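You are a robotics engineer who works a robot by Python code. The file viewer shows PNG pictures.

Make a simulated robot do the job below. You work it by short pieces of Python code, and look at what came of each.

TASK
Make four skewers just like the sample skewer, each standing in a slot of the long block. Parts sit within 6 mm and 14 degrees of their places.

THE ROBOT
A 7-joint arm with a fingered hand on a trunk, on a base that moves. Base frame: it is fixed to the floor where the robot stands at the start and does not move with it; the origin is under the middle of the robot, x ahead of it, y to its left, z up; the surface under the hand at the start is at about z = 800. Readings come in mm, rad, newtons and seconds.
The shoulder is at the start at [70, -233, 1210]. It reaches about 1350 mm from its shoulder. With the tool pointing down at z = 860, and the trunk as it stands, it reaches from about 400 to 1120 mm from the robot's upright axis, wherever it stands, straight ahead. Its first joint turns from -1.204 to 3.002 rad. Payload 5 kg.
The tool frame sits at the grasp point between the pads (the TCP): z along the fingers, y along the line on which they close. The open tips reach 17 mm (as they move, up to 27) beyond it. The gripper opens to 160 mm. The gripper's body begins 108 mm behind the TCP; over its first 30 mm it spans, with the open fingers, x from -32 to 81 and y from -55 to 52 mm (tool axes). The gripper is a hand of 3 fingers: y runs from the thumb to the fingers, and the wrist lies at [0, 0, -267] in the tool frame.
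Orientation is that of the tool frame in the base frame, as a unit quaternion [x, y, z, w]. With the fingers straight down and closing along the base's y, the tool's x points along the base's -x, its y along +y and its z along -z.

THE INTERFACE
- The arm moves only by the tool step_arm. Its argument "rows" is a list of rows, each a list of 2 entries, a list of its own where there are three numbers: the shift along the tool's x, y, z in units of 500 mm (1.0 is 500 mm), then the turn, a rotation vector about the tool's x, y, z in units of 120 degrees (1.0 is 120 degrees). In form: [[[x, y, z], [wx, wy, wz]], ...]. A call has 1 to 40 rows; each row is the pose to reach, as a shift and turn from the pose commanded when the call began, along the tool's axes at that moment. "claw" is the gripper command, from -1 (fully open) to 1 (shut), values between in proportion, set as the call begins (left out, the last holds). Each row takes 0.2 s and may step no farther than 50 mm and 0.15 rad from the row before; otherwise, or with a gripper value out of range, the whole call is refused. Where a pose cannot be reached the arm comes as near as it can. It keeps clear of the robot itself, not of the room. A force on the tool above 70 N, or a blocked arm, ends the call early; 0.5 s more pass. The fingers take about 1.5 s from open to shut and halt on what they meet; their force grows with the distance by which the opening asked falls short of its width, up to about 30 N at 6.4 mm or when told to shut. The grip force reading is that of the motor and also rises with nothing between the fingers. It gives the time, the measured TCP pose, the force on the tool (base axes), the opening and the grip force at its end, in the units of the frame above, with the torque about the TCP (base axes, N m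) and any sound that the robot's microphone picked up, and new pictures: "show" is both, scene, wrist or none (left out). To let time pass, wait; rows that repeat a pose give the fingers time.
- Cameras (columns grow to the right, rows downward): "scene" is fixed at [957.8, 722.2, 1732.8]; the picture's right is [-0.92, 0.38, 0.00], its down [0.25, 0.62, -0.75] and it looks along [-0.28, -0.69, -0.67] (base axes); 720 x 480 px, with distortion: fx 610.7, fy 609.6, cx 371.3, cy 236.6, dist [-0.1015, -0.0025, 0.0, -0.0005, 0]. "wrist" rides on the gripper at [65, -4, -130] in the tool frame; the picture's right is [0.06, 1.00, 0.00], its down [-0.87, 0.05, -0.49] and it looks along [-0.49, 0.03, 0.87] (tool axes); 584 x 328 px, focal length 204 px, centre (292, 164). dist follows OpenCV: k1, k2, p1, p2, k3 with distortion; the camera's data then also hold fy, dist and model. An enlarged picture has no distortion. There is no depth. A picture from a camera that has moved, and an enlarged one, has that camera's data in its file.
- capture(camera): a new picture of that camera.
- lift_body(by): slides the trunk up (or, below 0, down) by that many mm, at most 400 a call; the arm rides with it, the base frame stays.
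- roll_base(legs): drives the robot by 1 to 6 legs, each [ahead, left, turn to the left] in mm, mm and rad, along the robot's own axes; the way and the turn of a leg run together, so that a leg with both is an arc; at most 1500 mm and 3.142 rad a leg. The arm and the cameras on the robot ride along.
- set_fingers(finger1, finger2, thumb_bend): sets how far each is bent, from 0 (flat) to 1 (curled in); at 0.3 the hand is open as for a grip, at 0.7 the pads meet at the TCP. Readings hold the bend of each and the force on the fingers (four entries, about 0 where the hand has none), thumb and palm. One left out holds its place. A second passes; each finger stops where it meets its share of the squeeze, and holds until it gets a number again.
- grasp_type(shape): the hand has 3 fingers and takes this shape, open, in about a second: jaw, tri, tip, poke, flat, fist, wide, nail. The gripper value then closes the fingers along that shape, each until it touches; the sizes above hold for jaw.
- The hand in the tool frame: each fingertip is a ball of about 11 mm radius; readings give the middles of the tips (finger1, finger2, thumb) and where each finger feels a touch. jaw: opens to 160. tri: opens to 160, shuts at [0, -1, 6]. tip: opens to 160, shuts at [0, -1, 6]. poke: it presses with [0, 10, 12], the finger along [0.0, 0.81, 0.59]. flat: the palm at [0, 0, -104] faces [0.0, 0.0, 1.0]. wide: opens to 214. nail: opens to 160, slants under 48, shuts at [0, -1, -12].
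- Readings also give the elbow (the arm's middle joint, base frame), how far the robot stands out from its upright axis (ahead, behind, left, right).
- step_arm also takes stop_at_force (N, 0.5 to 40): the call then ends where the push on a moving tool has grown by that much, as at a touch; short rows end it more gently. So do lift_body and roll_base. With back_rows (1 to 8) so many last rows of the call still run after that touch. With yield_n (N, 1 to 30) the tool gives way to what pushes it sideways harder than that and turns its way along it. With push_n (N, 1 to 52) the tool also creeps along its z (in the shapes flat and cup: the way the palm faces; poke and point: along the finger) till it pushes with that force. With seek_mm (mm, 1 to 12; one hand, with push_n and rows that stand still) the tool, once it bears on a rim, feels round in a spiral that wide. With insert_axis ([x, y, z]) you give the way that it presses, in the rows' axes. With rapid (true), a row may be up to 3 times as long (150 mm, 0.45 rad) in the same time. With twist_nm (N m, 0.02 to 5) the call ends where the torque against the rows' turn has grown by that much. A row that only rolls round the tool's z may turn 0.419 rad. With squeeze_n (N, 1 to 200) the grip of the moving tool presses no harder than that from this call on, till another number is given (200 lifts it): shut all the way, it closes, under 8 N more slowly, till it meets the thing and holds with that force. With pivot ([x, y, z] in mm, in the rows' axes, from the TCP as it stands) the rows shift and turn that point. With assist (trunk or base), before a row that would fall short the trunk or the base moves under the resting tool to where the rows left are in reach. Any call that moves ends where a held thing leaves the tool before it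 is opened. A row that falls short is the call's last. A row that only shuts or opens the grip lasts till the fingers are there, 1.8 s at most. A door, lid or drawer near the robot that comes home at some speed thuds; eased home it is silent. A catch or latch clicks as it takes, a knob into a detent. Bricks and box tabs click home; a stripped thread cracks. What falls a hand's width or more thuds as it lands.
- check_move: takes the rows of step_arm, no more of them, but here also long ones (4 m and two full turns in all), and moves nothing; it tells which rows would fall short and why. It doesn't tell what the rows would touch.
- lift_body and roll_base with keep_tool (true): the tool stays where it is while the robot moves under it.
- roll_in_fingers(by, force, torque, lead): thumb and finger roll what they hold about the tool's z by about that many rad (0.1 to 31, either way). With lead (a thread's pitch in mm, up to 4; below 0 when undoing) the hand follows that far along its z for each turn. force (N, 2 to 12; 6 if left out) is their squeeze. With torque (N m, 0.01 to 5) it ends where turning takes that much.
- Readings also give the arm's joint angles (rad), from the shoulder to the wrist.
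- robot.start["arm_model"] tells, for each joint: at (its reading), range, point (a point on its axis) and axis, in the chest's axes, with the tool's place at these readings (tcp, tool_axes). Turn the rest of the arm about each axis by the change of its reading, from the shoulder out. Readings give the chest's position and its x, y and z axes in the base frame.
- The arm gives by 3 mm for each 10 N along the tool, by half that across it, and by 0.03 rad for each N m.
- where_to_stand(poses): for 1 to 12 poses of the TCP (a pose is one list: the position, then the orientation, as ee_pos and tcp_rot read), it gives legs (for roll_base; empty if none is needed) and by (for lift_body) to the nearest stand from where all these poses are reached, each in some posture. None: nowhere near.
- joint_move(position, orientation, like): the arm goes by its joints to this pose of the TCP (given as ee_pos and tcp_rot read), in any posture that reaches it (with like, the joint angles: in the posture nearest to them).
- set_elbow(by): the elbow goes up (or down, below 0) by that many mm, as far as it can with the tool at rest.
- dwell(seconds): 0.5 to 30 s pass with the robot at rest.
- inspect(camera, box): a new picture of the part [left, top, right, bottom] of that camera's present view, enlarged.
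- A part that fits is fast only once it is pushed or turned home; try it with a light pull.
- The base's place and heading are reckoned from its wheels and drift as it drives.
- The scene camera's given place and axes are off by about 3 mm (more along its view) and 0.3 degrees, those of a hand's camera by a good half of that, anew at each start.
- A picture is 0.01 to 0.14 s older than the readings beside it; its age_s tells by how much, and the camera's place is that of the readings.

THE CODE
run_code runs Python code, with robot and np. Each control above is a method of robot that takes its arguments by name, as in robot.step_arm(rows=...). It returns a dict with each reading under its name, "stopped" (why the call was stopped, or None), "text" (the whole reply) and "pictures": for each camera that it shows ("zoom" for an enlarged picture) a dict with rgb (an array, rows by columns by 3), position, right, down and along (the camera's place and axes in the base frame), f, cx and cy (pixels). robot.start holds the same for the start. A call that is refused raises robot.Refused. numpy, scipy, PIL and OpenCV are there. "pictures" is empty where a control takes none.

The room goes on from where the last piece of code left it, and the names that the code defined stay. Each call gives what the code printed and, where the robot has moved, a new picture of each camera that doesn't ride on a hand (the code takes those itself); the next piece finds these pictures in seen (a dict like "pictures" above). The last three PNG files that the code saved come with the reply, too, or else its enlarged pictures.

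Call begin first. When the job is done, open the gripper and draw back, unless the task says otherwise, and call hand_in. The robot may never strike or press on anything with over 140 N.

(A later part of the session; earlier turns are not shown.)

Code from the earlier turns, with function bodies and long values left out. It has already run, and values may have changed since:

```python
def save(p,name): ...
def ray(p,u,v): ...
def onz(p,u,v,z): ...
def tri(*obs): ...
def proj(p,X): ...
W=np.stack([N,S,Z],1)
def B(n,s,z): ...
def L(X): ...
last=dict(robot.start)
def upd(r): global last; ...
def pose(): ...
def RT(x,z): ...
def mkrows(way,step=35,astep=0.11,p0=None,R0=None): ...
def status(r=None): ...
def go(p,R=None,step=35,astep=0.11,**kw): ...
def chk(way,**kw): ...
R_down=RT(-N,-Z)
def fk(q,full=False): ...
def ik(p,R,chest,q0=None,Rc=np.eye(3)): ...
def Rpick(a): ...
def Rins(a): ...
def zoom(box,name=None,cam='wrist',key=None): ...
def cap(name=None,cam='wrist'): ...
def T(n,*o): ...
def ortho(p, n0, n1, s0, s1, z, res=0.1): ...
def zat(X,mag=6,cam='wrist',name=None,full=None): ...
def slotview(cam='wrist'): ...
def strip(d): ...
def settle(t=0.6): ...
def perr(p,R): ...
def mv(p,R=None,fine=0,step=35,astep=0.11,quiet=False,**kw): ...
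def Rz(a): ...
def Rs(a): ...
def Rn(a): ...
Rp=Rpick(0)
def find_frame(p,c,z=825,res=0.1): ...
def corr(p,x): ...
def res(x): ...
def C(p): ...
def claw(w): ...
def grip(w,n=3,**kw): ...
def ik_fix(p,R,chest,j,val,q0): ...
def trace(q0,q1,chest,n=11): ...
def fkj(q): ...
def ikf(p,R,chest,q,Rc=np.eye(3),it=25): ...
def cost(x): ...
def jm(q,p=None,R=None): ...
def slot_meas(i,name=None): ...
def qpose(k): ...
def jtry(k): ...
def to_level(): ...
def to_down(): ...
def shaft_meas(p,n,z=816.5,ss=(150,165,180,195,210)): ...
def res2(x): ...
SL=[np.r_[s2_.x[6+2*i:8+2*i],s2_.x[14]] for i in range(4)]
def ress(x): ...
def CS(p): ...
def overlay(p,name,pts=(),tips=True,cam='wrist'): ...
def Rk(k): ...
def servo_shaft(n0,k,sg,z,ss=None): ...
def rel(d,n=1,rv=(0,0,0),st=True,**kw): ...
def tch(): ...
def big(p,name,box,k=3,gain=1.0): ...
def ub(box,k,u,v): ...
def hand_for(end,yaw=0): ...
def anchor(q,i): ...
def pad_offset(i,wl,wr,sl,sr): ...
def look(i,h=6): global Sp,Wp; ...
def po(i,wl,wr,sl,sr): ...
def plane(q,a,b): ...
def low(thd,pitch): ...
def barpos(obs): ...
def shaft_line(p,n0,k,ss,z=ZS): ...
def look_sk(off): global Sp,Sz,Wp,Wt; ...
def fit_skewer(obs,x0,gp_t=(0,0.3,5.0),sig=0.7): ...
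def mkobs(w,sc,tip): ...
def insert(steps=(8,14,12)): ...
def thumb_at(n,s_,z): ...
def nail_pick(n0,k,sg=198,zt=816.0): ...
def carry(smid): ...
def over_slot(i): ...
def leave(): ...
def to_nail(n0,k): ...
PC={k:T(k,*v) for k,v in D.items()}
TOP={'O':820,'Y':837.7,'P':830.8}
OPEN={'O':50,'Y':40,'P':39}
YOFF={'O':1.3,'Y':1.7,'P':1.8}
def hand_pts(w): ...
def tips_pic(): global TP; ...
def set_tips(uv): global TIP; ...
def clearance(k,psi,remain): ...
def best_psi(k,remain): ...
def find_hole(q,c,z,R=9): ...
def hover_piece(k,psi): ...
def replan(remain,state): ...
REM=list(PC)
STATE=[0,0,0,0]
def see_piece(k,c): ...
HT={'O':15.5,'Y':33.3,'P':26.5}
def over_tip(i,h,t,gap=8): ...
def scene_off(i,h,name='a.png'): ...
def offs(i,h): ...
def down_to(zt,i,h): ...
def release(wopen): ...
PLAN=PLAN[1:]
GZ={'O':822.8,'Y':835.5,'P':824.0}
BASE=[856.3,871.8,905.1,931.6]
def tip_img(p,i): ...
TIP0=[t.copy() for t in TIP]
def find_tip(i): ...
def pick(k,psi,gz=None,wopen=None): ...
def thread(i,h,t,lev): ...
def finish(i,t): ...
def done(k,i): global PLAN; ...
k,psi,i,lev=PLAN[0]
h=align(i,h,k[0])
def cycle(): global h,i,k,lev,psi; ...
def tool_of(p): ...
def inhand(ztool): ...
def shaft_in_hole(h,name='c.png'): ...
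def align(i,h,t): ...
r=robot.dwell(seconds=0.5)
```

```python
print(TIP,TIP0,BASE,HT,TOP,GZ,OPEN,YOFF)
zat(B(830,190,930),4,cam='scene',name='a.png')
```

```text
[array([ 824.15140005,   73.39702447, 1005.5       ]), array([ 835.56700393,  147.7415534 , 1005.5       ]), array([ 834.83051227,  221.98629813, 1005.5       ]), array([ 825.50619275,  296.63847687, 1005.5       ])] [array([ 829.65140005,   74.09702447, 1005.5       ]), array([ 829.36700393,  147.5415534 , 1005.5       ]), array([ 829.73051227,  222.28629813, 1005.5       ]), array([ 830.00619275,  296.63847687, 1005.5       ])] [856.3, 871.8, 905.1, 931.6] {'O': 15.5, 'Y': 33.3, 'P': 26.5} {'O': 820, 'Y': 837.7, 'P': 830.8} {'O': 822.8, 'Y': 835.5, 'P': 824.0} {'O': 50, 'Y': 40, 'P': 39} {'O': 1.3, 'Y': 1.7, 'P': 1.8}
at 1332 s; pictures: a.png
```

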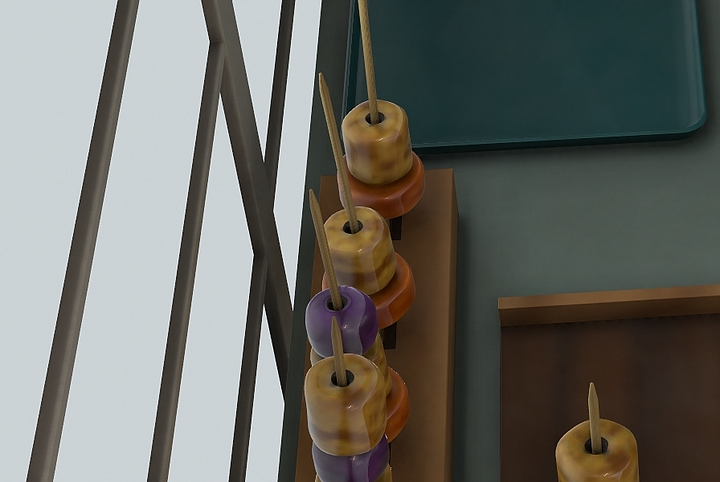

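```python
def release(wopen,ztop=None):
    r=grip(wopen,5)
    if 'sound' in r['text']: print([l for l in r['text'].split('\n') if 'sound' in l])
    p=L(pose()[0]); n1=p[0]-float(np.clip(p[0]-833,0,2.5)); n2=max(min(p[0],832),p[0]-9)
    mv(B(n1,p[1],p[2]+2),Rp,step=3,stop_at_force=3,quiet=True)
    mv(B(n1,p[1],p[2]+19),Rp,step=10,stop_at_force=3,quiet=True)
    mv(B(n2,p[1],p[2]+28),Rp,step=6,stop_at_force=3,quiet=True)
    for _ in range(3):
        mv(B(n2,p[1],1045),Rp,step=14,stop_at_force=3)
        if not last['stopped']: break
        n2-=2.5; q=L(pose()[0]); mv(B(n2,p[1],q[2]),Rp,step=3,quiet=True)
    assert pose()[0][2]>1038,'did not get clear'
r=cycle()
print(r, STATE, PLAN)
```

```text
===== ('P2', 25, 1, 2)
w 40.3 ff 0.1 [[15.0, 30.5, 7.2], [-14.6, 30.3, 6.4], [0.3, -31.0, 5.6]] [0.1, 0.1, 0.0, 0.0, 0.0, 0.0] None
t 1343.4 L [ 771.8 -275.2  865.2] F [-0.3  0.2 -0.1] w 40.3 ff 0.1 J [1.539, 1.08, -2.089, 1.777, -1.038, -0.129, 0.541] stop None
hole [ 774.9 -274.8  830.1] d [3. 0.] 1.16
  hole [ 774.9 -274.8  830.1] d [3. 0.] 1.17
  hole [ 773.5 -274.8  830.1] d [-1.4  0. ] 1.18
t 1348.2 L [ 772.8 -276.6  824.7] F [ 0.3  0.2 -0.5] w 40.3 ff 0.1 J [1.471, 1.058, -2.089, 1.721, -0.972, -0.134, 0.497] stop None
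  hole [ 773.8 -275.1  830.1] d [ 0.3 -0.3] 1.23
  piece in tool [-1.6  0.9 -5.4]
w 20.7 ff 5.0 [[15.4, 20.9, 7.1], [-14.8, 19.5, 5.9], [-0.4, -22.8, 5.2]] [2.7, 1.9, 0.0, 0.0, 4.7, 0.0] None
   w 20.7 ff 5.0 [2.7, 1.9, 0.0, 0.0, 4.7, 0.0] touch [[10.1, 13.3, 7.1], [-10.3, 13.1, 6.5], [0.8, -13.5, 5.0]]
t 1352.1 L [ 774.2 -275.2  837.9] F [ 0.1 -0.5  0. ] w 20.7 ff 5.2 J [1.489, 1.066, -2.079, 1.738, -0.995, -0.133, 0.504] stop None
   w 20.7 ff 5.2 [2.7, 1.8, 0.0, 0.1, 4.7, 0.0] touch [[9.2, 14.1, 6.4], [-10.4, 14.0, 5.9], [-0.8, -12.1, 4.1]]
  in hand [-1.3  1.6 -5.2] [-0.9  1.6 -5.8] 1.19 pose diff [0.7 1.5 0.4]
  tip 1 [7.6 0.5] 0.81
t 1366.0 L [ 838.7  145.9 1035.4] F [ 0.4 -0.6 -0.8] w 21.7 ff 6.1 J [1.735, 0.417, -1.998, 1.532, -1.216, 0.157, -0.154] stop None
   w 21.7 ff 6.1 [3.3, 2.0, 0.1, 0.0, 5.3, 0.0] touch [[10.3, 14.2, 5.9], [-10.3, 14.0, 6.2], [0.4, -13.5, 5.2]]
  in hand [-1.2  1.4 -5.8] [-0.9  1.3 -6.3] 0.94 pose diff [-0.5  1.5 -0.9]
  scene hole [ 834.3  148.5 1041.7] vs reading [-3.   1.6] off tip [-2.7  0.4] 0.75
  offset [-2.7 -0.5]
t 1366.9 L [ 839.9  146.3 1035.8] F [0.5 0.5 0.3] w 21.7 ff 5.7 J [1.735, 0.415, -1.998, 1.527, -1.216, 0.159, -0.157] stop None
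  scene hole [ 835.8  148.7 1042.1] vs reading [-2.8  1.4] off tip [-1.1  0.6] 0.76
  offset [-1.1 -0.2]
t 1369.8 L [ 840.2  148.1 1012.5] F [-0.   0.7 -0.1] w 21.7 ff 5.2 J [1.705, 0.412, -2.005, 1.513, -1.199, 0.14, -0.164] stop None
   w 21.7 ff 5.2 [3.1, 2.0, 0.0, 0.1, 4.6, 0.1] touch [[10.6, 13.4, 5.4], [-10.7, 13.8, 6.0], [-0.2, -13.4, 4.9]]
t 1375.0 L [836.9 148.2 928.6] F [0.3 0.4 1. ] w 21.4 ff 6.6 J [1.602, 0.387, -2.035, 1.456, -1.126, 0.075, -0.187] stop None
   w 21.4 ff 6.6 [4.0, 2.3, 0.1, 0.0, 5.8, 0.1] touch [[10.4, 13.3, 5.5], [-10.0, 13.4, 6.0], [0.2, -13.8, 5.3]]
STOP stopped in row 3: the force on the tool changed by as much as was asked; the commanded pos
t 1376.1 L [837.5 148.4 928.3] F [-0.1 -0.4  1.3] w 22.6 ff 6.8 J [1.602, 0.387, -2.035, 1.454, -1.126, 0.075, -0.187] stop stopped in row 3: the force on the tool changed by as much as was asked; the commanded pose now lies on the row's line, as far along as the tool got
   w 22.6 ff 6.8 [4.8, 2.8, 0.0, 0.1, 6.7, 0.0] touch [[10.4, 13.6, 5.9], [-10.7, 14.5, 6.4], [0.1, -13.2, 4.0]]
  contact expected at 924.6
w 32.4 ff 0.0 [[15.5, 26.8, 6.0], [-15.2, 26.5, 5.8], [0.1, -27.9, 5.2]] [0.0, 0.1, 0.0, 0.1, 0.0, 0.0] None
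t 1387.3 L [ 832.5  149.5 1045.9] F [ 0.6 -0.6  0.4] w 32.4 ff 0.1 J [1.742, 0.421, -1.981, 1.55, -1.237, 0.161, -0.14] stop None
True [2, 3, 3, 4] [('Y2', 45, 2, 3), ('Y1', 55, 1, 3), ('P0', -40, 0, 2), ('Y0', 60, 0, 3)]
at 1389 s; pictures: scene, c.png, b.png, a.png
```

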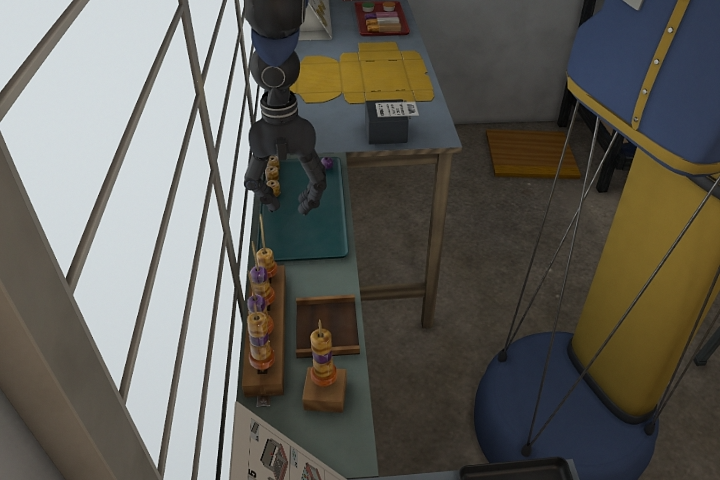

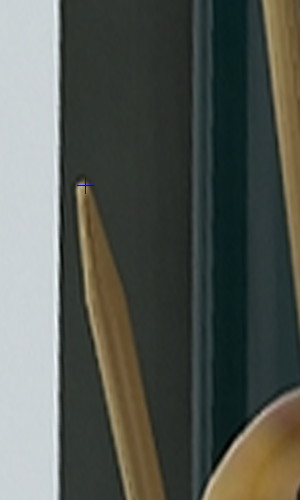

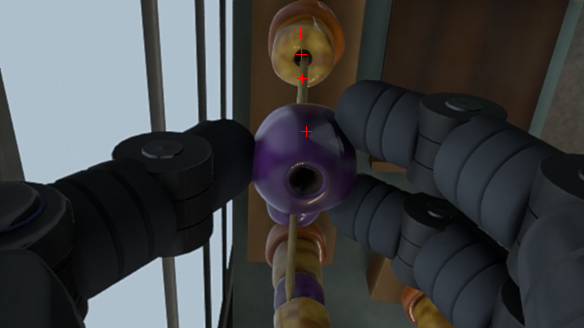

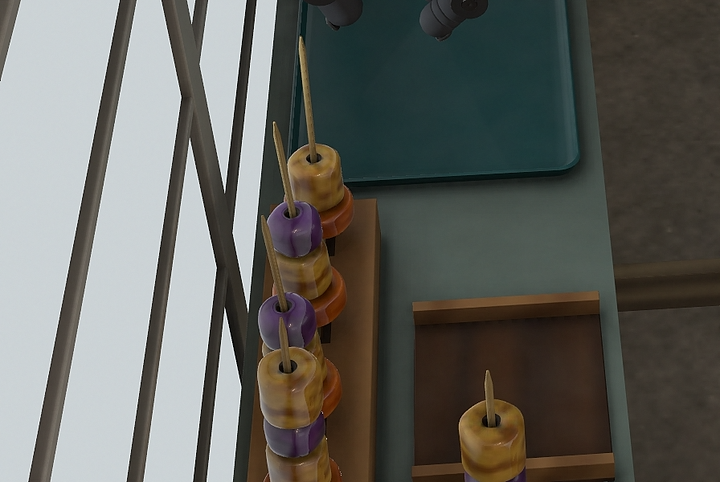

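```python
r=cycle()
print(r, STATE, PLAN)
```

```text
===== ('Y2', 45, 2, 3)
w 40.2 ff 0.1 [[14.4, 30.2, 5.4], [-14.8, 31.4, 6.1], [0.2, -31.8, 5.4]] [0.0, 0.1, 0.1, 0.0, 0.1, 0.1] None
POSE ERROR 4.2 0.008
t 1400.1 L [ 828.9 -255.   868.2] F [ 1.3  0.1 -0.2] w 40.2 ff 0.1 J [1.546, 0.998, -2.07, 1.648, -1.054, -0.059, 0.159] stop None
hole [ 830.6 -253.   837. ] d [0.5 0. ] 1.12
  hole [ 830.6 -253.   837. ] d [0.5 0. ] 1.09
  hole [ 831.6 -252.1  837. ] d [1.  0.9] 1.11
t 1404.7 L [ 833.5 -253.9  836.1] F [-0.3  0.6 -0.3] w 40.2 ff 0.0 J [1.496, 0.974, -2.068, 1.599, -1.012, -0.065, 0.138] stop None
  hole [ 833.6 -252.2  837. ] d [ 2.  -0.2] 1.13
  piece in tool [-1.3  1.1 -0.9]
w 21.9 ff 5.9 [[14.3, 22.2, 7.4], [-15.7, 22.0, 6.4], [0.2, -23.4, 5.3]] [3.0, 2.3, 0.1, 0.0, 5.5, 0.0] None
   w 21.9 ff 5.9 [3.0, 2.3, 0.1, 0.0, 5.5, 0.0] touch [[10.0, 15.0, 6.8], [-9.7, 14.6, 6.5], [-0.6, -12.8, 5.5]]
t 1408.8 L [ 833.7 -253.3  849.5] F [-0.4 -0.2 -0.1] w 21.9 ff 5.5 J [1.511, 0.983, -2.059, 1.614, -1.035, -0.063, 0.143] stop None
   w 21.9 ff 5.5 [2.9, 2.4, 0.1, 0.1, 5.5, 0.0] touch [[9.4, 15.4, 7.0], [-9.6, 15.2, 5.4], [0.1, -12.5, 4.7]]
  in hand [-0.3  2.2 -0.8] [-0.3  2.2 -0.9] 1.1 pose diff [-0.5  0.2 -0.9]
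  tip 2 [3.6 2.7] 0.41
Traceback (most recent call last):
  File "code135", line 1, in <module>
    r=cycle()
  File "code124", line 5, in cycle
    h=pick(k,psi); h=align(i,h,k[0])
                     ~~~~~^^^^^^^^^^
  File "code126", line 14, in align
    im,sc_=find_tip(i); Image.fromarray(im).save('c.png'); assert sc_>0.7
                                                                  ^^^^^^^
AssertionError
at 1409 s; pictures: scene, c.png
```

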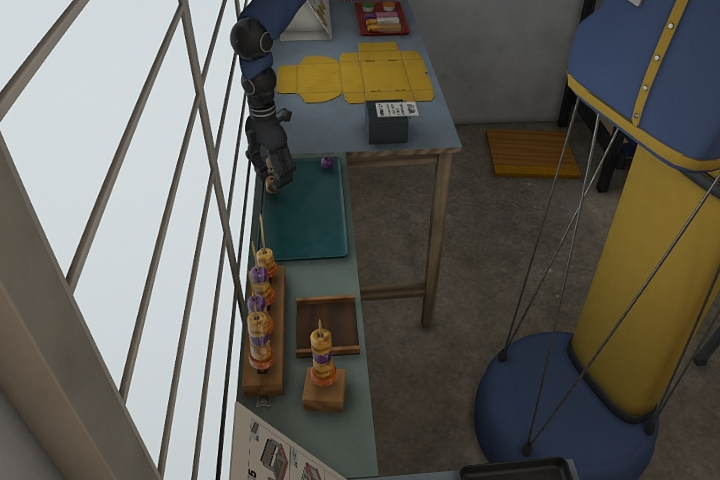

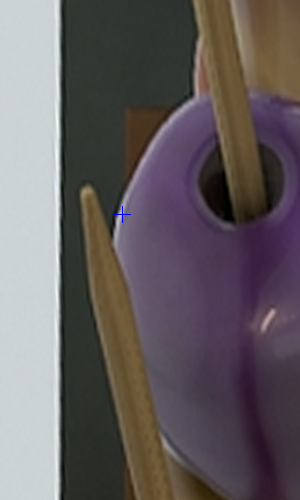

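```python
def align_m(i,h,t,uv):
    TIP[i]=np.array([SL[i][0]+(150-uv[0])*0.1,SL[i][1]+(uv[1]-200)*0.1,1005.5]); print('tip',TIP[i])
    over_tip(i,h,t); assert not last['stopped'] and last.get('touch')
    h=inhand(h[2])
    for _ in range(3):
        o=offs(i,h); assert np.abs(o).max()<7
        if np.abs(o).max()<1.15: break
        rel([-o[0]*0.85,-o[1]*0.85,0])
    return h
print(k,i,lev,h)
h=align_m(i,h,'Y',(87,190))
```

```text
Y2 2 3 [-0.28094618  2.22453297 -0.86579459]
tip [ 836.83051227  222.58629813 1005.5       ]
t 1422.9 L [ 840.2  220.8 1046.4] F [0.4 0.3 0.3] w 22.5 ff 7.0 J [1.737, 0.29, -2.011, 1.424, -1.199, 0.206, -0.126] stop None
   w 22.5 ff 7.0 [3.7, 2.9, 0.1, 0.1, 6.3, 0.0] touch [[10.1, 15.1, 5.8], [-10.5, 14.0, 5.7], [-0.2, -13.3, 4.5]]
  in hand [-0.2  1.6 -0.9] [-0.2  1.6 -0.8] 1.2 pose diff [ 0.7  1.9 -1.2]
  scene hole [ 835.8  221.2 1047.2] vs reading [-2.8  0.2] off tip [-1.  -1.3] 1.08
  offset [-1.  -1.7]
t 1423.7 L [ 840.6  222.8 1047.2] F [-0.3 -0.1  0.7] w 22.5 ff 7.0 J [1.737, 0.286, -2.011, 1.421, -1.199, 0.208, -0.127] stop None
  scene hole [ 836.5  222.8 1048. ] vs reading [-2.5 -0.2] off tip [-0.3  0.2] 1.08
  offset [-0.3  0.1]
at 1424 s; pictures: scene, b.png, a.png
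```

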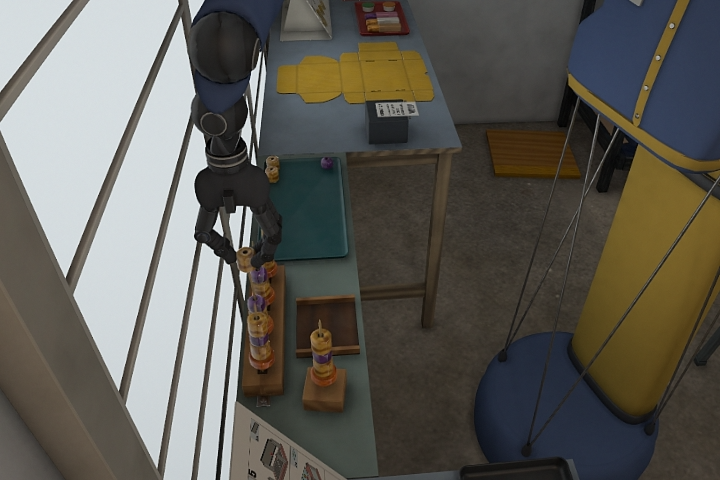

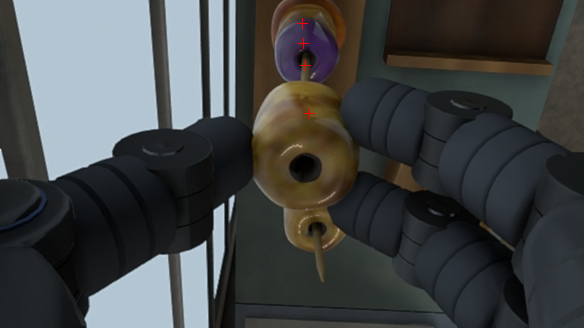

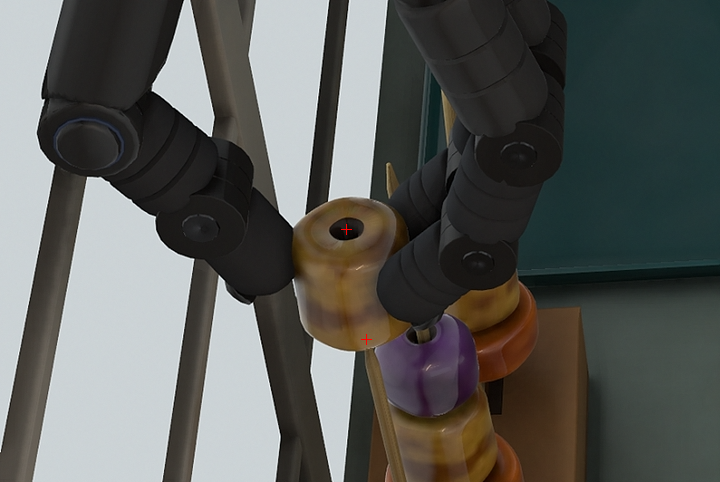

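```python
if thread(i,h,'Y',lev): finish(i,'Y'); done(k,i)
else: zat(pose()[0],5,cam='scene',name='a.png'); zat(pose()[0],2.5,name='b.png')
print(STATE,PLAN)
```

```text
t 1426.6 L [ 841.1  224.4 1021.4] F [-0.6  0.9 -0.6] w 22.5 ff 6.8 J [1.719, 0.278, -2.035, 1.408, -1.169, 0.199, -0.126] stop None
   w 22.5 ff 6.8 [3.7, 2.9, 0.0, 0.1, 6.2, 0.0] touch [[9.5, 14.7, 6.1], [-10.2, 13.3, 5.8], [-0.2, -12.9, 4.6]]
t 1430.3 L [840.1 223.8 969.8] F [-1.6 -0.3  0.5] w 22.6 ff 6.9 J [1.656, 0.267, -2.049, 1.375, -1.131, 0.159, -0.14] stop None
   w 22.6 ff 6.9 [4.0, 3.3, 0.0, 0.0, 6.0, 0.0] touch [[10.3, 14.7, 5.4], [-10.7, 14.3, 5.6], [0.0, -12.5, 5.7]]
STOP stopped in row 3: the force on the tool changed by as much as was asked; the commanded pos
t 1431.5 L [838.3 224.2 967.7] F [-0.   0.7  0.9] w 24.0 ff 7.3 J [1.653, 0.265, -2.049, 1.375, -1.131, 0.155, -0.14] stop stopped in row 3: the force on the tool changed by as much as was asked; the commanded pose now lies on the row's line, as far along as the tool got
   w 24.0 ff 7.3 [4.6, 3.0, 0.0, 0.0, 6.6, 0.1] touch [[10.2, 14.8, 6.0], [-10.1, 14.1, 6.2], [-0.3, -12.6, 4.2]]
  contact expected at 963.4
w 34.3 ff 0.0 [[14.2, 28.0, 7.2], [-14.6, 26.9, 6.3], [-0.3, -28.8, 5.2]] [0.0, 0.0, 0.1, 0.1, 0.0, 0.1] None
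t 1441.0 L [ 829.7  223.8 1042. ] F [ 0.3 -0.7  0.3] w 34.3 ff 0.0 J [1.731, 0.29, -2.0, 1.44, -1.21, 0.199, -0.113] stop None
POSE ERROR 4.0 0.003
[2, 3, 4, 4] [('Y1', 55, 1, 3), ('P0', -40, 0, 2), ('Y0', 60, 0, 3)]
at 1443 s; pictures: scene, a.png
```

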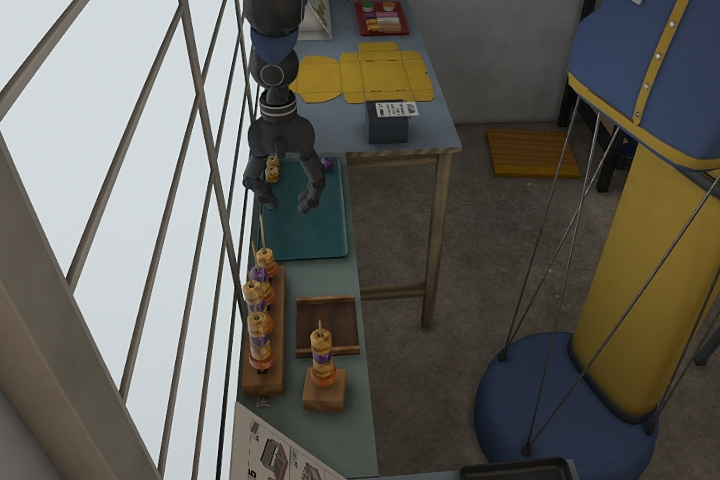

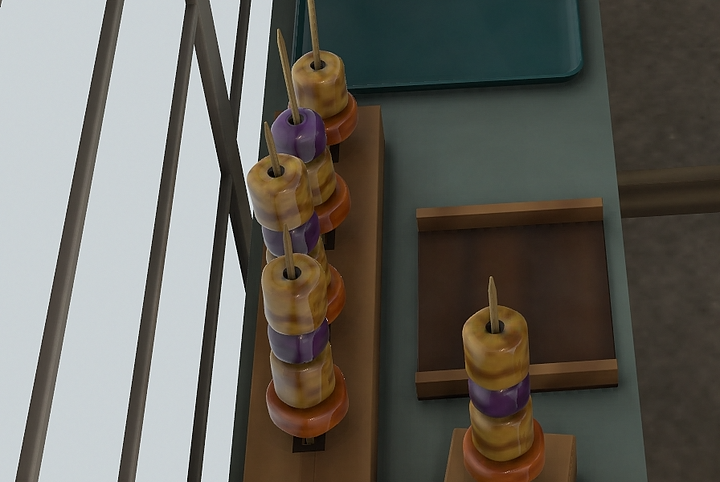

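```python
r=cycle()
print(r, STATE, PLAN)
```

```text
===== ('Y1', 55, 1, 3)
w 39.6 ff 0.1 [[14.2, 31.6, 7.0], [-15.2, 29.8, 5.5], [-0.3, -32.0, 5.1]] [0.1, 0.1, 0.1, 0.0, 0.0, 0.1] None
t 1454.2 L [ 834.9 -314.3  869.7] F [ 0.2 -0.4 -0.2] w 39.7 ff 0.1 J [1.646, 1.061, -2.169, 1.644, -1.038, -0.014, -0.084] stop None
hole [ 836.4 -313.   837. ] d [1.6 0.8] 1.08
  hole [ 836.4 -313.   837. ] d [1.6 0.8] 1.06
  hole [ 837.5 -313.6  837. ] d [ 1.  -0.6] 1.03
t 1458.6 L [ 840.8 -315.6  834.6] F [-0.6 -0.1  0.2] w 39.7 ff 0.0 J [1.571, 1.051, -2.122, 1.597, -1.021, -0.021, -0.117] stop None
  hole [ 837.2 -312.6  837. ] d [-0.3  1.1] 1.13
  piece in tool [-0.4  4.7 -2.4]
w 24.4 ff 6.5 [[15.1, 21.5, 7.5], [-14.6, 21.3, 5.8], [-0.4, -23.8, 4.8]] [4.5, 1.6, 0.0, 0.0, 5.6, 0.0] None
   w 24.4 ff 6.5 [4.5, 1.6, 0.0, 0.0, 5.6, 0.0] touch [[12.1, 14.8, 6.8], [-7.5, 15.1, 5.6], [0.1, -13.6, 6.0]]
t 1462.8 L [ 840.2 -314.8  849.3] F [-0.2  0.4  0.3] w 23.9 ff 7.0 J [1.588, 1.059, -2.114, 1.613, -1.044, -0.019, -0.113] stop None
   w 23.9 ff 7.0 [4.7, 2.1, 0.1, 0.0, 6.3, 0.0] touch [[11.1, 15.8, 6.9], [-7.2, 15.6, 5.8], [-0.2, -14.3, 5.4]]
  in hand [ 0.3  1.5 -2.4] [ 0.1  1.5 -2.1] 1.09 pose diff [0.4 0.5 0.8]
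  tip 1 [5.5 0.4] 0.9
t 1476.1 L [ 836.3  148.6 1044.8] F [-0.4 -0.4 -1. ] w 24.0 ff 7.2 J [1.766, 0.415, -2.004, 1.546, -1.225, 0.18, -0.141] stop None
   w 24.0 ff 7.2 [5.4, 1.9, 0.0, 0.0, 6.3, 0.0] touch [[11.7, 13.7, 5.8], [-7.2, 14.9, 5.5], [-1.1, -14.6, 4.9]]
  in hand [ 0.   1.1 -2.1] [-0.1  1.1 -2. ] 1.22 pose diff [-1.1  0.8 -0.7]
  scene hole [ 833.4  147.6 1046.8] vs reading [-1.9 -1.1] off tip [-1.5 -0.4] 1.06
  offset [-1.5 -0.2]
t 1477.1 L [ 838.7  148.2 1044.9] F [-0.1 -0.1 -0.8] w 24.0 ff 6.8 J [1.766, 0.415, -2.004, 1.543, -1.227, 0.182, -0.145] stop None
  scene hole [ 834.7  146.8 1046.9] vs reading [-2.9 -1.6] off tip [-0.1 -1.2] 1.05
  offset [-0.1 -0.8]
t 1480.1 L [ 838.4  147.2 1022. ] F [ 0.6 -0.  -0.4] w 24.0 ff 7.1 J [1.738, 0.412, -2.011, 1.531, -1.208, 0.161, -0.15] stop None
   w 24.0 ff 7.1 [5.1, 1.8, 0.0, 0.0, 6.2, 0.0] touch [[11.9, 13.3, 5.8], [-7.8, 14.4, 5.7], [-1.3, -15.1, 4.9]]
t 1483.8 L [837.5 147.2 967.7] F [-0.4 -0.2  0.2] w 24.0 ff 7.2 J [1.679, 0.398, -2.037, 1.503, -1.157, 0.12, -0.159] stop None
   w 24.0 ff 7.2 [5.0, 1.9, 0.1, 0.0, 6.1, 0.0] touch [[12.3, 13.5, 4.9], [-8.1, 14.8, 6.0], [-1.4, -14.4, 5.5]]
STOP stopped in row 3: the force on the tool changed by as much as was asked; the commanded pos
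t 1484.9 L [837.9 147.  966.5] F [ 0.6 -0.1  0.2] w 24.0 ff 7.4 J [1.677, 0.398, -2.037, 1.501, -1.157, 0.119, -0.161] stop stopped in row 3: the force on the tool changed by as much as was asked; the commanded pose now lies on the row's line, as far along as the tool got
   w 24.0 ff 7.4 [5.0, 2.2, 0.0, 0.1, 6.2, 0.0] touch [[11.7, 14.5, 5.4], [-9.5, 15.5, 5.9], [-1.3, -14.3, 5.2]]
  contact expected at 962.2
w 33.9 ff 0.1 [[15.4, 28.6, 7.3], [-15.2, 27.7, 6.7], [-0.1, -28.9, 4.9]] [0.1, 0.0, 0.0, 0.1, 0.1, 0.1] None
t 1494.2 L [ 833.3  146.7 1044.2] F [0.2 0.2 1.2] w 33.9 ff 0.1 J [1.758, 0.422, -1.988, 1.557, -1.236, 0.169, -0.14] stop None
True [2, 4, 4, 4] [('P0', -40, 0, 2), ('Y0', 60, 0, 3)]
at 1496 s; pictures: scene, c.png, b.png, a.png
```

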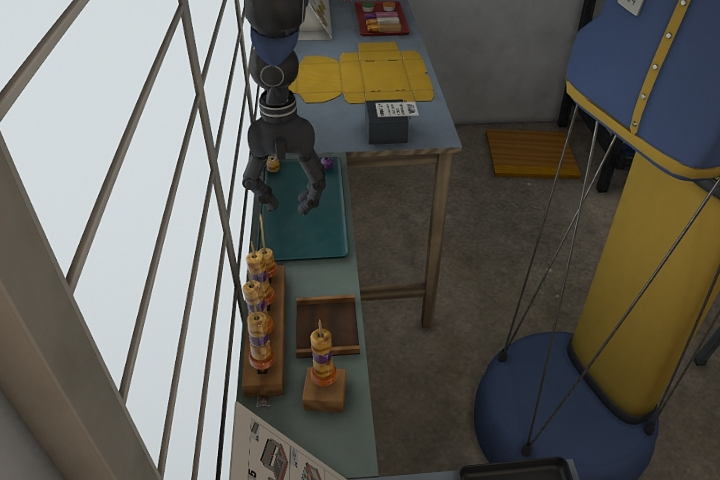

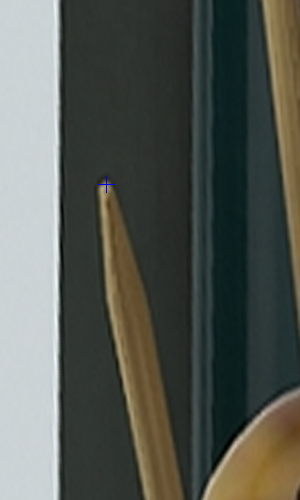

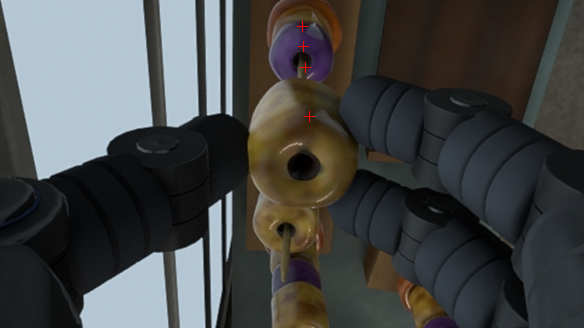

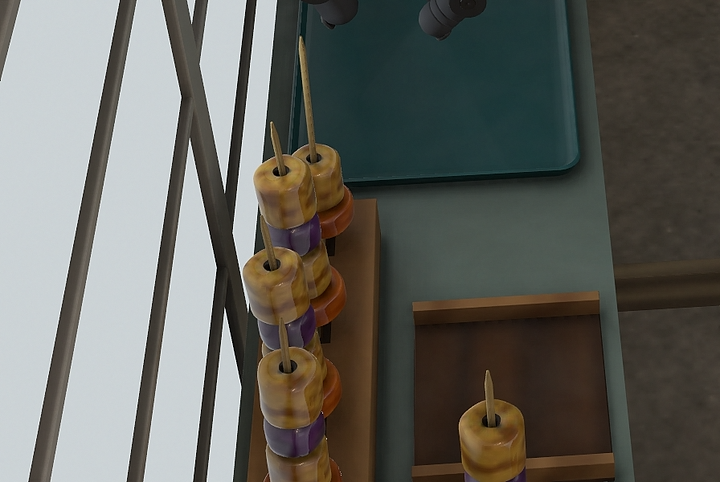

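```python
print(REM, PC['P0'])
for ps in range(-60,171,10): print(ps, clearance('P0',ps,REM))
zat(W@np.r_[PC['P0'][:2],820],6,cam='scene',name='a.png')
```

```text
['P0', 'Y0'] [ 694.04223553 -358.43368599  828.89535443]
-60 (np.float64(-2.837302994640008), 'rim')
-50 (np.float64(-1.441838442955211), 'rim')
-40 (np.float64(0.26463746903204033), 'rim')
-30 (np.float64(-1.8743877379108902), 'rim')
-20 (np.float64(-2.8162465607379765), 'rim')
-10 (np.float64(-2.999647884364699), 'rim')
0 (np.float64(-3.0), 'rim')
10 (np.float64(-2.999647884364699), 'rim')
20 (np.float64(-2.8162465607379765), 'rim')
30 (np.float64(-2.3192050762575356), 'rim')
40 (np.float64(-2.9764748980225653), 'rim')
50 (np.float64(-3.0), 'rim')
60 (np.float64(-3.0), 'rim')
70 (np.float64(-3.0), 'rim')
80 (np.float64(-3.0), 'rim')
90 (np.float64(-2.6867242850894764), 'rim')
100 (np.float64(-3.0), 'rim')
110 (np.float64(-3.0), 'rim')
120 (np.float64(-3.0), 'rim')
130 (np.float64(-3.0), 'rim')
140 (np.float64(-2.9764748980225653), 'rim')
150 (np.float64(-2.948780709800653), 'rim')
160 (np.float64(-2.9034276529071557), 'rim')
170 (np.float64(-2.5755761149109055), 'rim')
at 1496 s; pictures: a.png
```

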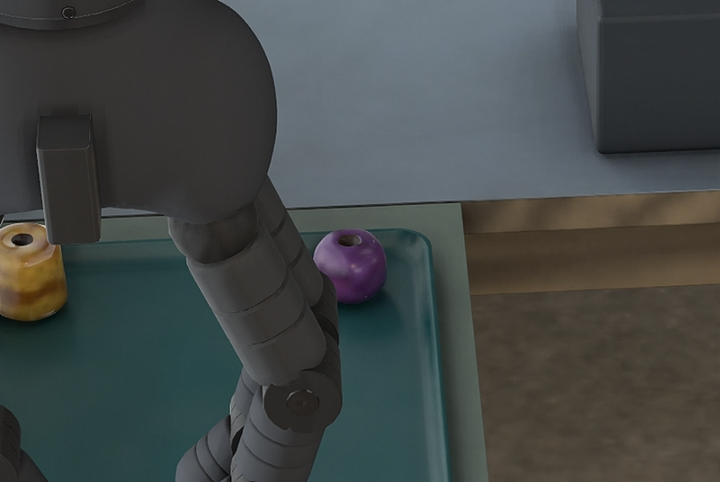

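```python
print([ (j.get('range')) for j in robot.start['arm_model']['joints']] if 'joints' in robot.start['arm_model'] else robot.start['arm_model'])
k,psi,i,lev=PLAN[0]
mv(B(765,-70,1030),Rp,quiet=True)
grip(38,5,squeeze_n=7)
mv(B(730,-250,980),Rz(20)@R_down)
c,z,vis=hover_piece(k,psi)
cap('b.png')
```

```text
{'at': [-0.08081, 1.98322, 0.02217, 1.67499, -1.45944, 0.39567, 0.14888], 'range': [[-1.15192, 2.96706], [-0.40143, 2.56563], [-2.56563, 2.56563], [0.03491, 2.51327], [-1.46608, 1.46608], [-2.00713, 2.00713], [-3.00197, 3.00197]], 'point': [[67.1, -137.4, 1.6], [67.1, -225.4, 2.2], [72.4, -379.3, 70.5], [122.4, -738.1, 227.7], [547.2, -728.4, 200.2], [552.9, -765.4, 113.8], [553.1, -766.1, 58.8]], 'axis': [[0.0, -1.0, 0.0065], [-0.9969, 0.0005, 0.0784], [0.0314, -0.9136, 0.4054], [0.0497, 0.4066, 0.9123], [0.135, -0.9077, 0.3972], [0.989, 0.148, 0.002], [0.0039, -0.0123, -0.9999]], 'slides': [False, False, False, False, False, False, False], 'tcp': [554.0, -768.7, -152.9], 'tool_axes': [[-1.0, 0.0004, -0.0039], [0.0004, 0.9999, -0.0123], [0.0039, -0.0123, -0.9999]]}
w 37.5 ff 0.0 [[14.7, 29.9, 6.3], [-15.5, 30.1, 7.5], [-0.1, -30.9, 5.0]] [0.0, 0.0, 0.0, 0.1, 0.0, 0.1] None
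t 1502.5 L [ 728.9 -251.4  980.1] F [-0.3  0.1  0.6] w 37.4 ff 0.1 J [1.773, 1.148, -2.089, 2.011, -1.234, -0.072, 0.782] stop None
t 1510.2 L [ 695.  -357.5  869. ] F [ 0.  -0.7 -0.1] w 37.4 ff 0.1 J [1.604, 1.295, -2.136, 1.944, -1.068, -0.182, 1.6] stop None
hole [ 695.4 -359.2  830.1] d [ 1.4 -0.8] 1.07
at 1510 s; pictures: scene, b.png
```

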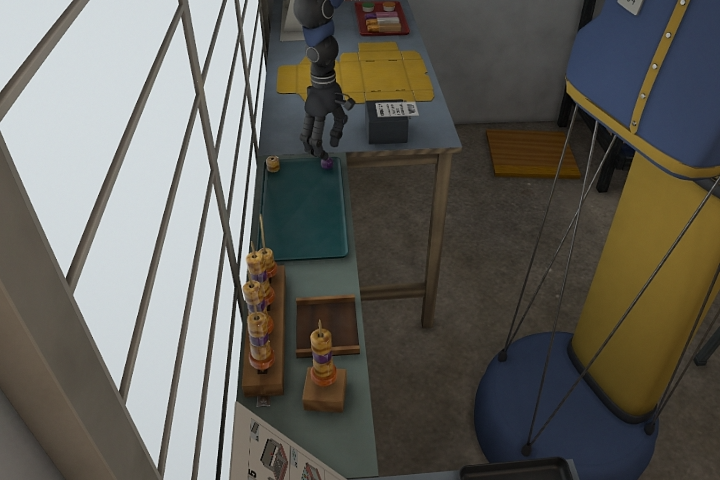

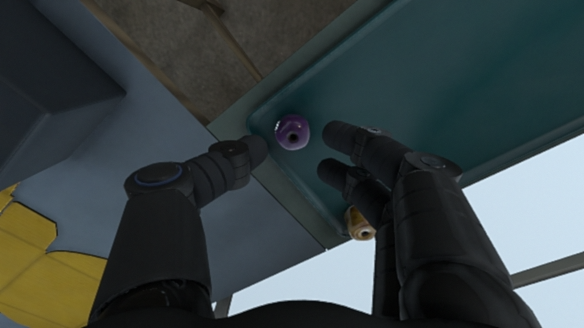

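```python
t='P'; R=Rz(psi)@R_down; gz=825.3
c,z=see_piece(k,PC[k])
mv(W@np.r_[c[:2],TOP[t]+22]-R@[0,YOFF[t],0],R,step=8,stop_at_force=3,quiet=True); assert not last['stopped']
c,z=see_piece(k,c)
mv(W@np.r_[c[:2],gz]-R@[0,YOFF[t]-0.7,0],R,step=3,stop_at_force=2.5)
assert pose()[0][2]<gz+2.5,'stopped high'
c,z=see_piece(k,c); P0,R0=pose(); e=R0.T@(W@c-P0); print('  piece in tool',e.round(1)); assert abs(e[0])<3.5 and abs(e[1]-YOFF[t])<4
cap('c.png')
grip(0,8,squeeze_n=7); tch(); zg=pose()[0][2]
assert last.get('touch') and len(last['touch'])==3 and last['width']>15
rel([0,0,14],n=3,stop_at_force=5); tch(); assert last.get('touch') and len(last['touch'])==3
h=inhand(zg-(TOP[t]-0.7))
cap('b.png')
```

```text
hole [ 695.4 -359.2  830.1] d [ 1.4 -0.8] 1.08
  hole [ 694.6 -360.4  830.1] d [-0.8 -1.2] 1.14
t 1514.9 L [ 693.5 -361.   825.6] F [-0.2  0.6  1.4] w 35.9 ff 0.0 J [1.525, 1.265, -2.14, 1.89, -0.988, -0.199, 1.571] stop None
  hole [ 694.3 -361.6  830.1] d [-0.3 -1.2] 1.18
  piece in tool [-1.   0.1 -4.5]
w 20.8 ff 6.5 [[15.0, 21.1, 5.9], [-14.5, 21.2, 6.8], [-0.2, -22.5, 4.7]] [3.5, 3.5, 0.0, 0.0, 7.5, 0.0] None
   w 20.8 ff 6.5 [3.5, 3.5, 0.0, 0.0, 7.5, 0.0] touch [[9.7, 13.7, 6.5], [-10.1, 14.4, 5.6], [0.1, -12.7, 4.6]]
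t 1518.6 L [ 692.5 -361.3  840.2] F [-0.  -0.3 -0.4] w 20.8 ff 6.7 J [1.541, 1.279, -2.128, 1.909, -1.018, -0.197, 1.578] stop None
   w 20.8 ff 6.7 [3.6, 3.5, 0.0, 0.0, 7.4, 0.0] touch [[9.5, 14.1, 5.8], [-10.2, 14.6, 6.1], [0.0, -13.3, 5.1]]
  in hand [-1.2  2.3 -4.9] [-0.9  2.3 -5.5] 1.18 pose diff [-0.2 -1.8 -0.6]
at 1519 s; pictures: scene, c.png, b.png
```

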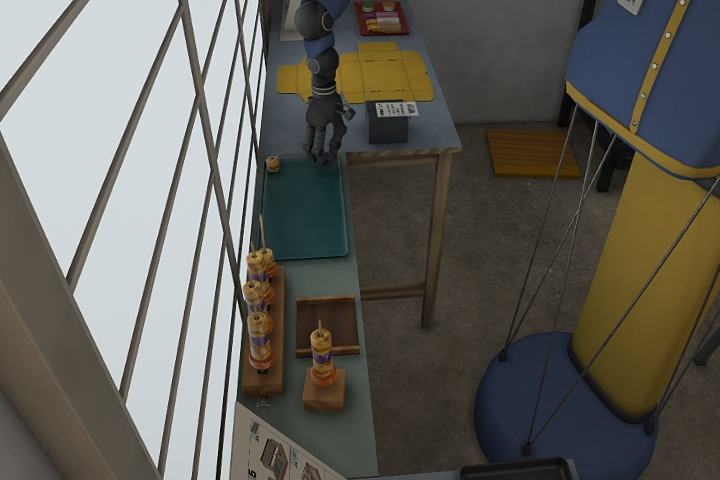

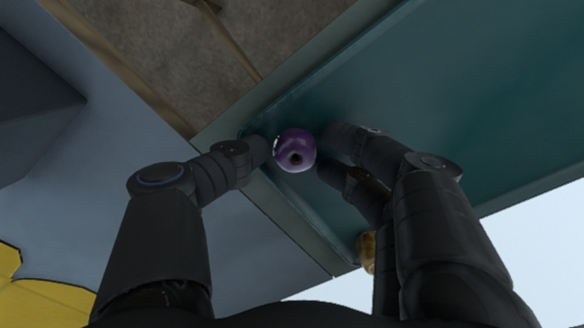

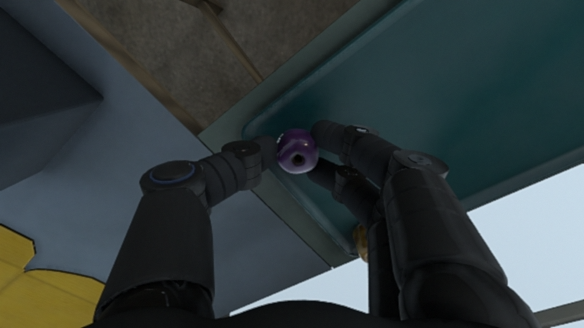

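```python
h=align(i,h,'P')
if thread(i,h,'P',lev): finish(i,'P'); done(k,i)
else: zat(pose()[0],5,cam='scene',name='a.png'); zat(pose()[0],2.5,name='b.png')
print(STATE,PLAN)
```

```text
tip 0 [-5.8 -0.8] 0.92
t 1534.0 L [ 825.6   73.2 1035. ] F [0.8 0.1 0.3] w 20.7 ff 6.7 J [1.744, 0.552, -1.99, 1.656, -1.232, 0.115, -0.176] stop None
   w 20.7 ff 6.7 [3.5, 3.5, 0.0, 0.1, 6.9, 0.0] touch [[9.9, 14.3, 6.5], [-10.0, 14.3, 6.4], [-0.5, -13.1, 5.0]]
  in hand [-0.9  1.4 -5.4] [-0.7  1.3 -5.8] 0.94 pose diff [ 0.6  0.7 -0.9]
  scene hole [ 821.3   74.8 1040.8] vs reading [-2.9  1. ] off tip [-2.5  1.5] 0.68
  offset [-2.5  0.9]
t 1535.1 L [ 827.9   72.  1033.7] F [-0.6 -0.2  0.1] w 20.7 ff 7.0 J [1.744, 0.552, -1.991, 1.649, -1.232, 0.117, -0.182] stop None
  scene hole [ 823.7   73.2 1039.5] vs reading [-2.9  0.5] off tip [-0.2 -0. ] 0.7
  offset [-0.2 -0.5]
t 1538.1 L [ 827.9   72.  1010.1] F [-0.3  0.   0.1] w 19.5 ff 7.1 J [1.731, 0.545, -2.018, 1.642, -1.199, 0.106, -0.18] stop None
   w 19.5 ff 7.1 [3.5, 4.5, 0.1, 0.1, 7.7, 0.0] touch [[9.6, 13.5, 6.9], [-10.2, 12.9, 6.5], [-0.1, -13.1, 4.6]]
t 1543.3 L [830.4  71.2 931.7] F [ 0.5  1.4 -0.6] w 19.5 ff 6.9 J [1.63, 0.524, -2.037, 1.578, -1.134, 0.044, -0.216] stop None
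   w 19.5 ff 6.9 [3.5, 4.6, 0.0, 0.0, 7.8, 0.1] touch [[9.3, 14.6, 6.2], [-10.3, 13.1, 5.5], [0.3, -12.8, 5.6]]
STOP stopped in row 3: the force on the tool changed by as much as was asked; the commanded pos
t 1544.4 L [830.2  72.2 929.9] F [0.6 0.9 0.4] w 20.0 ff 7.2 J [1.583, 0.522, -2.011, 1.553, -1.138, 0.016, -0.237] stop stopped in row 3: the force on the tool changed by as much as was asked; the commanded pose now lies on the row's line, as far along as the tool got
   w 20.0 ff 7.2 [3.7, 4.8, 0.0, 0.1, 8.2, 0.0] touch [[10.3, 14.3, 6.0], [-10.0, 13.2, 5.6], [-1.2, -13.6, 5.9]]
  contact expected at 925.1
w 31.4 ff 0.1 [[15.5, 26.8, 6.8], [-15.1, 27.3, 7.1], [-0.6, -29.4, 5.1]] [0.1, 0.2, 0.0, 0.0, 0.0, 0.0] None
t 1555.5 L [ 829.2   73.4 1045.7] F [ 0.   0.9 -0.2] w 31.4 ff 0.2 J [1.71, 0.557, -1.951, 1.641, -1.258, 0.089, -0.195] stop None
[3, 4, 4, 4] [('Y0', 60, 0, 3)]
at 1558 s; pictures: scene, c.png, b.png, a.png
```

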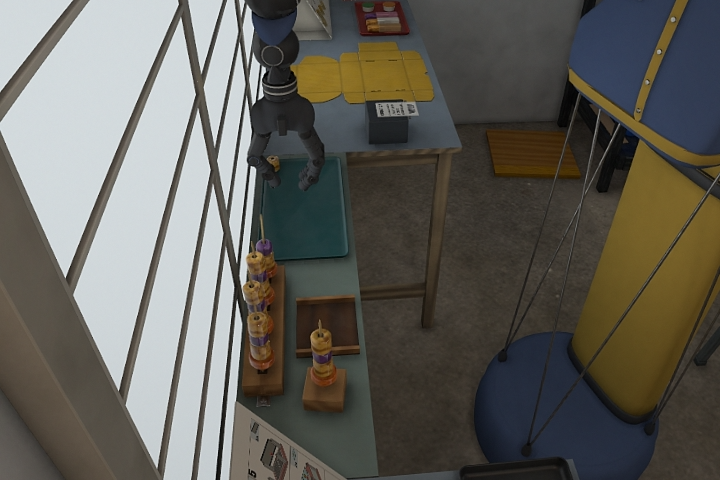

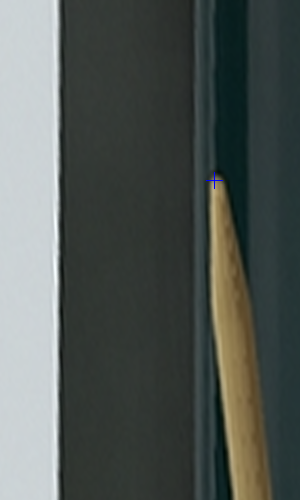

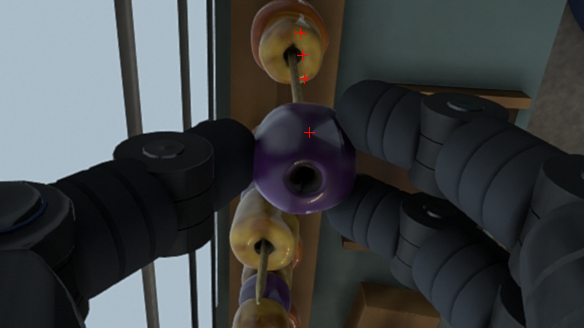

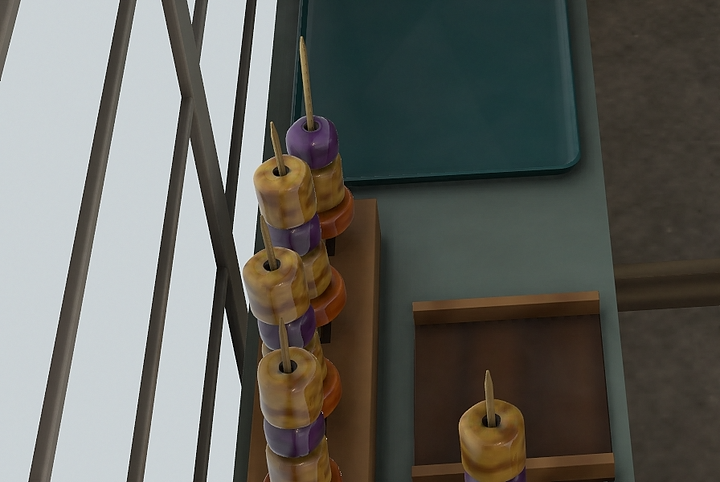

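```python
r=cycle()
print(r, STATE, PLAN)
```

```text
===== ('Y0', 60, 0, 3)
w 36.9 ff 0.1 [[14.4, 29.8, 7.4], [-14.9, 29.2, 6.6], [0.0, -31.2, 5.0]] [0.0, 0.0, 0.0, 0.0, 0.1, 0.0] None
t 1569.3 L [ 837.1 -360.5  868.5] F [ 0.7 -0.2  0.1] w 37.0 ff 0.0 J [1.559, 1.112, -2.098, 1.585, -1.035, -0.017, -0.271] stop None
hole [ 837.9 -361.1  837. ] d [ 3.6 -0.3] 1.06
  hole [ 837.9 -361.1  837. ] d [ 3.6 -0.3] 1.06
  hole [ 836.3 -361.1  837. ] d [-1.6  0. ] 1.04
t 1573.7 L [ 836.7 -364.3  836.6] F [-0.9  0.2  0.2] w 37.0 ff 0.1 J [1.499, 1.089, -2.107, 1.541, -0.967, -0.026, -0.295] stop None
  hole [ 836.4 -362.5  837. ] d [ 0.1 -1.4] 1.14
  piece in tool [-1.5  1.1 -0.4]
w 20.5 ff 5.3 [[15.2, 21.6, 7.1], [-15.2, 22.8, 7.2], [-0.1, -22.4, 4.7]] [2.2, 3.3, 0.1, 0.0, 5.6, 0.0] None
   w 20.5 ff 5.3 [2.2, 3.3, 0.1, 0.0, 5.6, 0.0] touch [[9.6, 15.2, 5.2], [-10.0, 16.4, 6.3], [0.4, -12.9, 4.5]]
t 1577.3 L [ 836.2 -364.2  848.7] F [ 0.1 -0.3  0.4] w 20.5 ff 4.9 J [1.515, 1.101, -2.1, 1.557, -0.99, -0.026, -0.291] stop None
   w 20.5 ff 4.9 [2.2, 3.4, 0.0, 0.1, 5.6, 0.0] touch [[9.4, 15.4, 5.8], [-9.8, 15.8, 7.2], [1.0, -13.2, 4.8]]
  in hand [-2.6  2.5 -0.5] [-1.8  2.4 -1.8] 1.09 pose diff [0.9 1.1 0. ]
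  tip 0 [-6.3 -0.3] 0.91
t 1590.2 L [ 826.6   71.9 1044.6] F [-0.2 -0.5  0. ] w 20.2 ff 6.7 J [1.733, 0.548, -1.998, 1.648, -1.223, 0.106, -0.176] stop None
   w 20.2 ff 6.7 [3.0, 4.7, 0.0, 0.1, 7.3, 0.1] touch [[10.3, 13.5, 6.7], [-10.6, 16.0, 7.3], [0.1, -12.8, 4.9]]
  in hand [-1.9  2.  -1.8] [-1.4  1.9 -2.8] 1.24 pose diff [-0.4  0.2 -0.8]
  scene hole [ 821.7   76.  1047.4] vs reading [-3.   2.7] off tip [-1.7  2.2] 1.02
  offset [-1.7  0.9]
t 1591.5 L [ 828.5   71.8 1044.1] F [ 0.6 -0.2 -0.3] w 20.2 ff 7.1 J [1.733, 0.548, -1.998, 1.646, -1.223, 0.108, -0.18] stop None
  scene hole [ 822.8   75.6 1046.9] vs reading [-3.8  2.3] off tip [-0.5  1.8] 1.03
  offset [-0.5  0.6]
t 1595.2 L [ 828.1   72.5 1019.9] F [-0.2  0.3 -0.7] w 20.2 ff 7.4 J [1.7, 0.543, -2.004, 1.63, -1.204, 0.084, -0.187] stop None
   w 20.2 ff 7.4 [2.8, 4.7, 0.0, 0.0, 7.3, 0.0] touch [[9.9, 13.2, 6.0], [-11.1, 15.6, 7.0], [0.2, -12.7, 5.2]]
t 1599.6 L [830.7  71.9 966.6] F [1.3 0.9 1.3] w 20.2 ff 7.1 J [1.656, 0.525, -2.039, 1.593, -1.148, 0.059, -0.201] stop None
   w 20.2 ff 7.1 [3.0, 4.8, 0.0, 0.0, 7.4, 0.0] touch [[9.7, 13.3, 6.2], [-11.0, 15.0, 6.8], [-0.5, -13.2, 5.2]]
STOP stopped in row 3: the force on the tool changed by as much as was asked; the commanded pos
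t 1600.7 L [830.8  72.  966.6] F [ 0.5 -0.5  0.7] w 20.2 ff 7.3 J [1.656, 0.525, -2.037, 1.592, -1.148, 0.059, -0.202] stop stopped in row 3: the force on the tool changed by as much as was asked; the commanded pose now lies on the row's line, as far along as the tool got
   w 20.2 ff 7.3 [3.0, 4.8, 0.1, 0.0, 7.5, 0.0] touch [[10.3, 13.9, 5.9], [-9.9, 15.1, 6.8], [0.1, -12.9, 5.4]]
  contact expected at 961.4
w 33.1 ff 0.1 [[14.5, 26.9, 5.4], [-15.2, 27.8, 7.2], [0.7, -29.0, 5.1]] [0.0, 0.0, 0.0, 0.1, 0.0, 0.1] None
t 1610.4 L [ 831.    73.7 1045.6] F [-0.3  0.7  0.3] w 33.1 ff 0.1 J [1.738, 0.545, -1.998, 1.639, -1.227, 0.113, -0.187] stop None
True [4, 4, 4, 4] []
at 1612 s; pictures: scene, c.png, b.png, a.png
```

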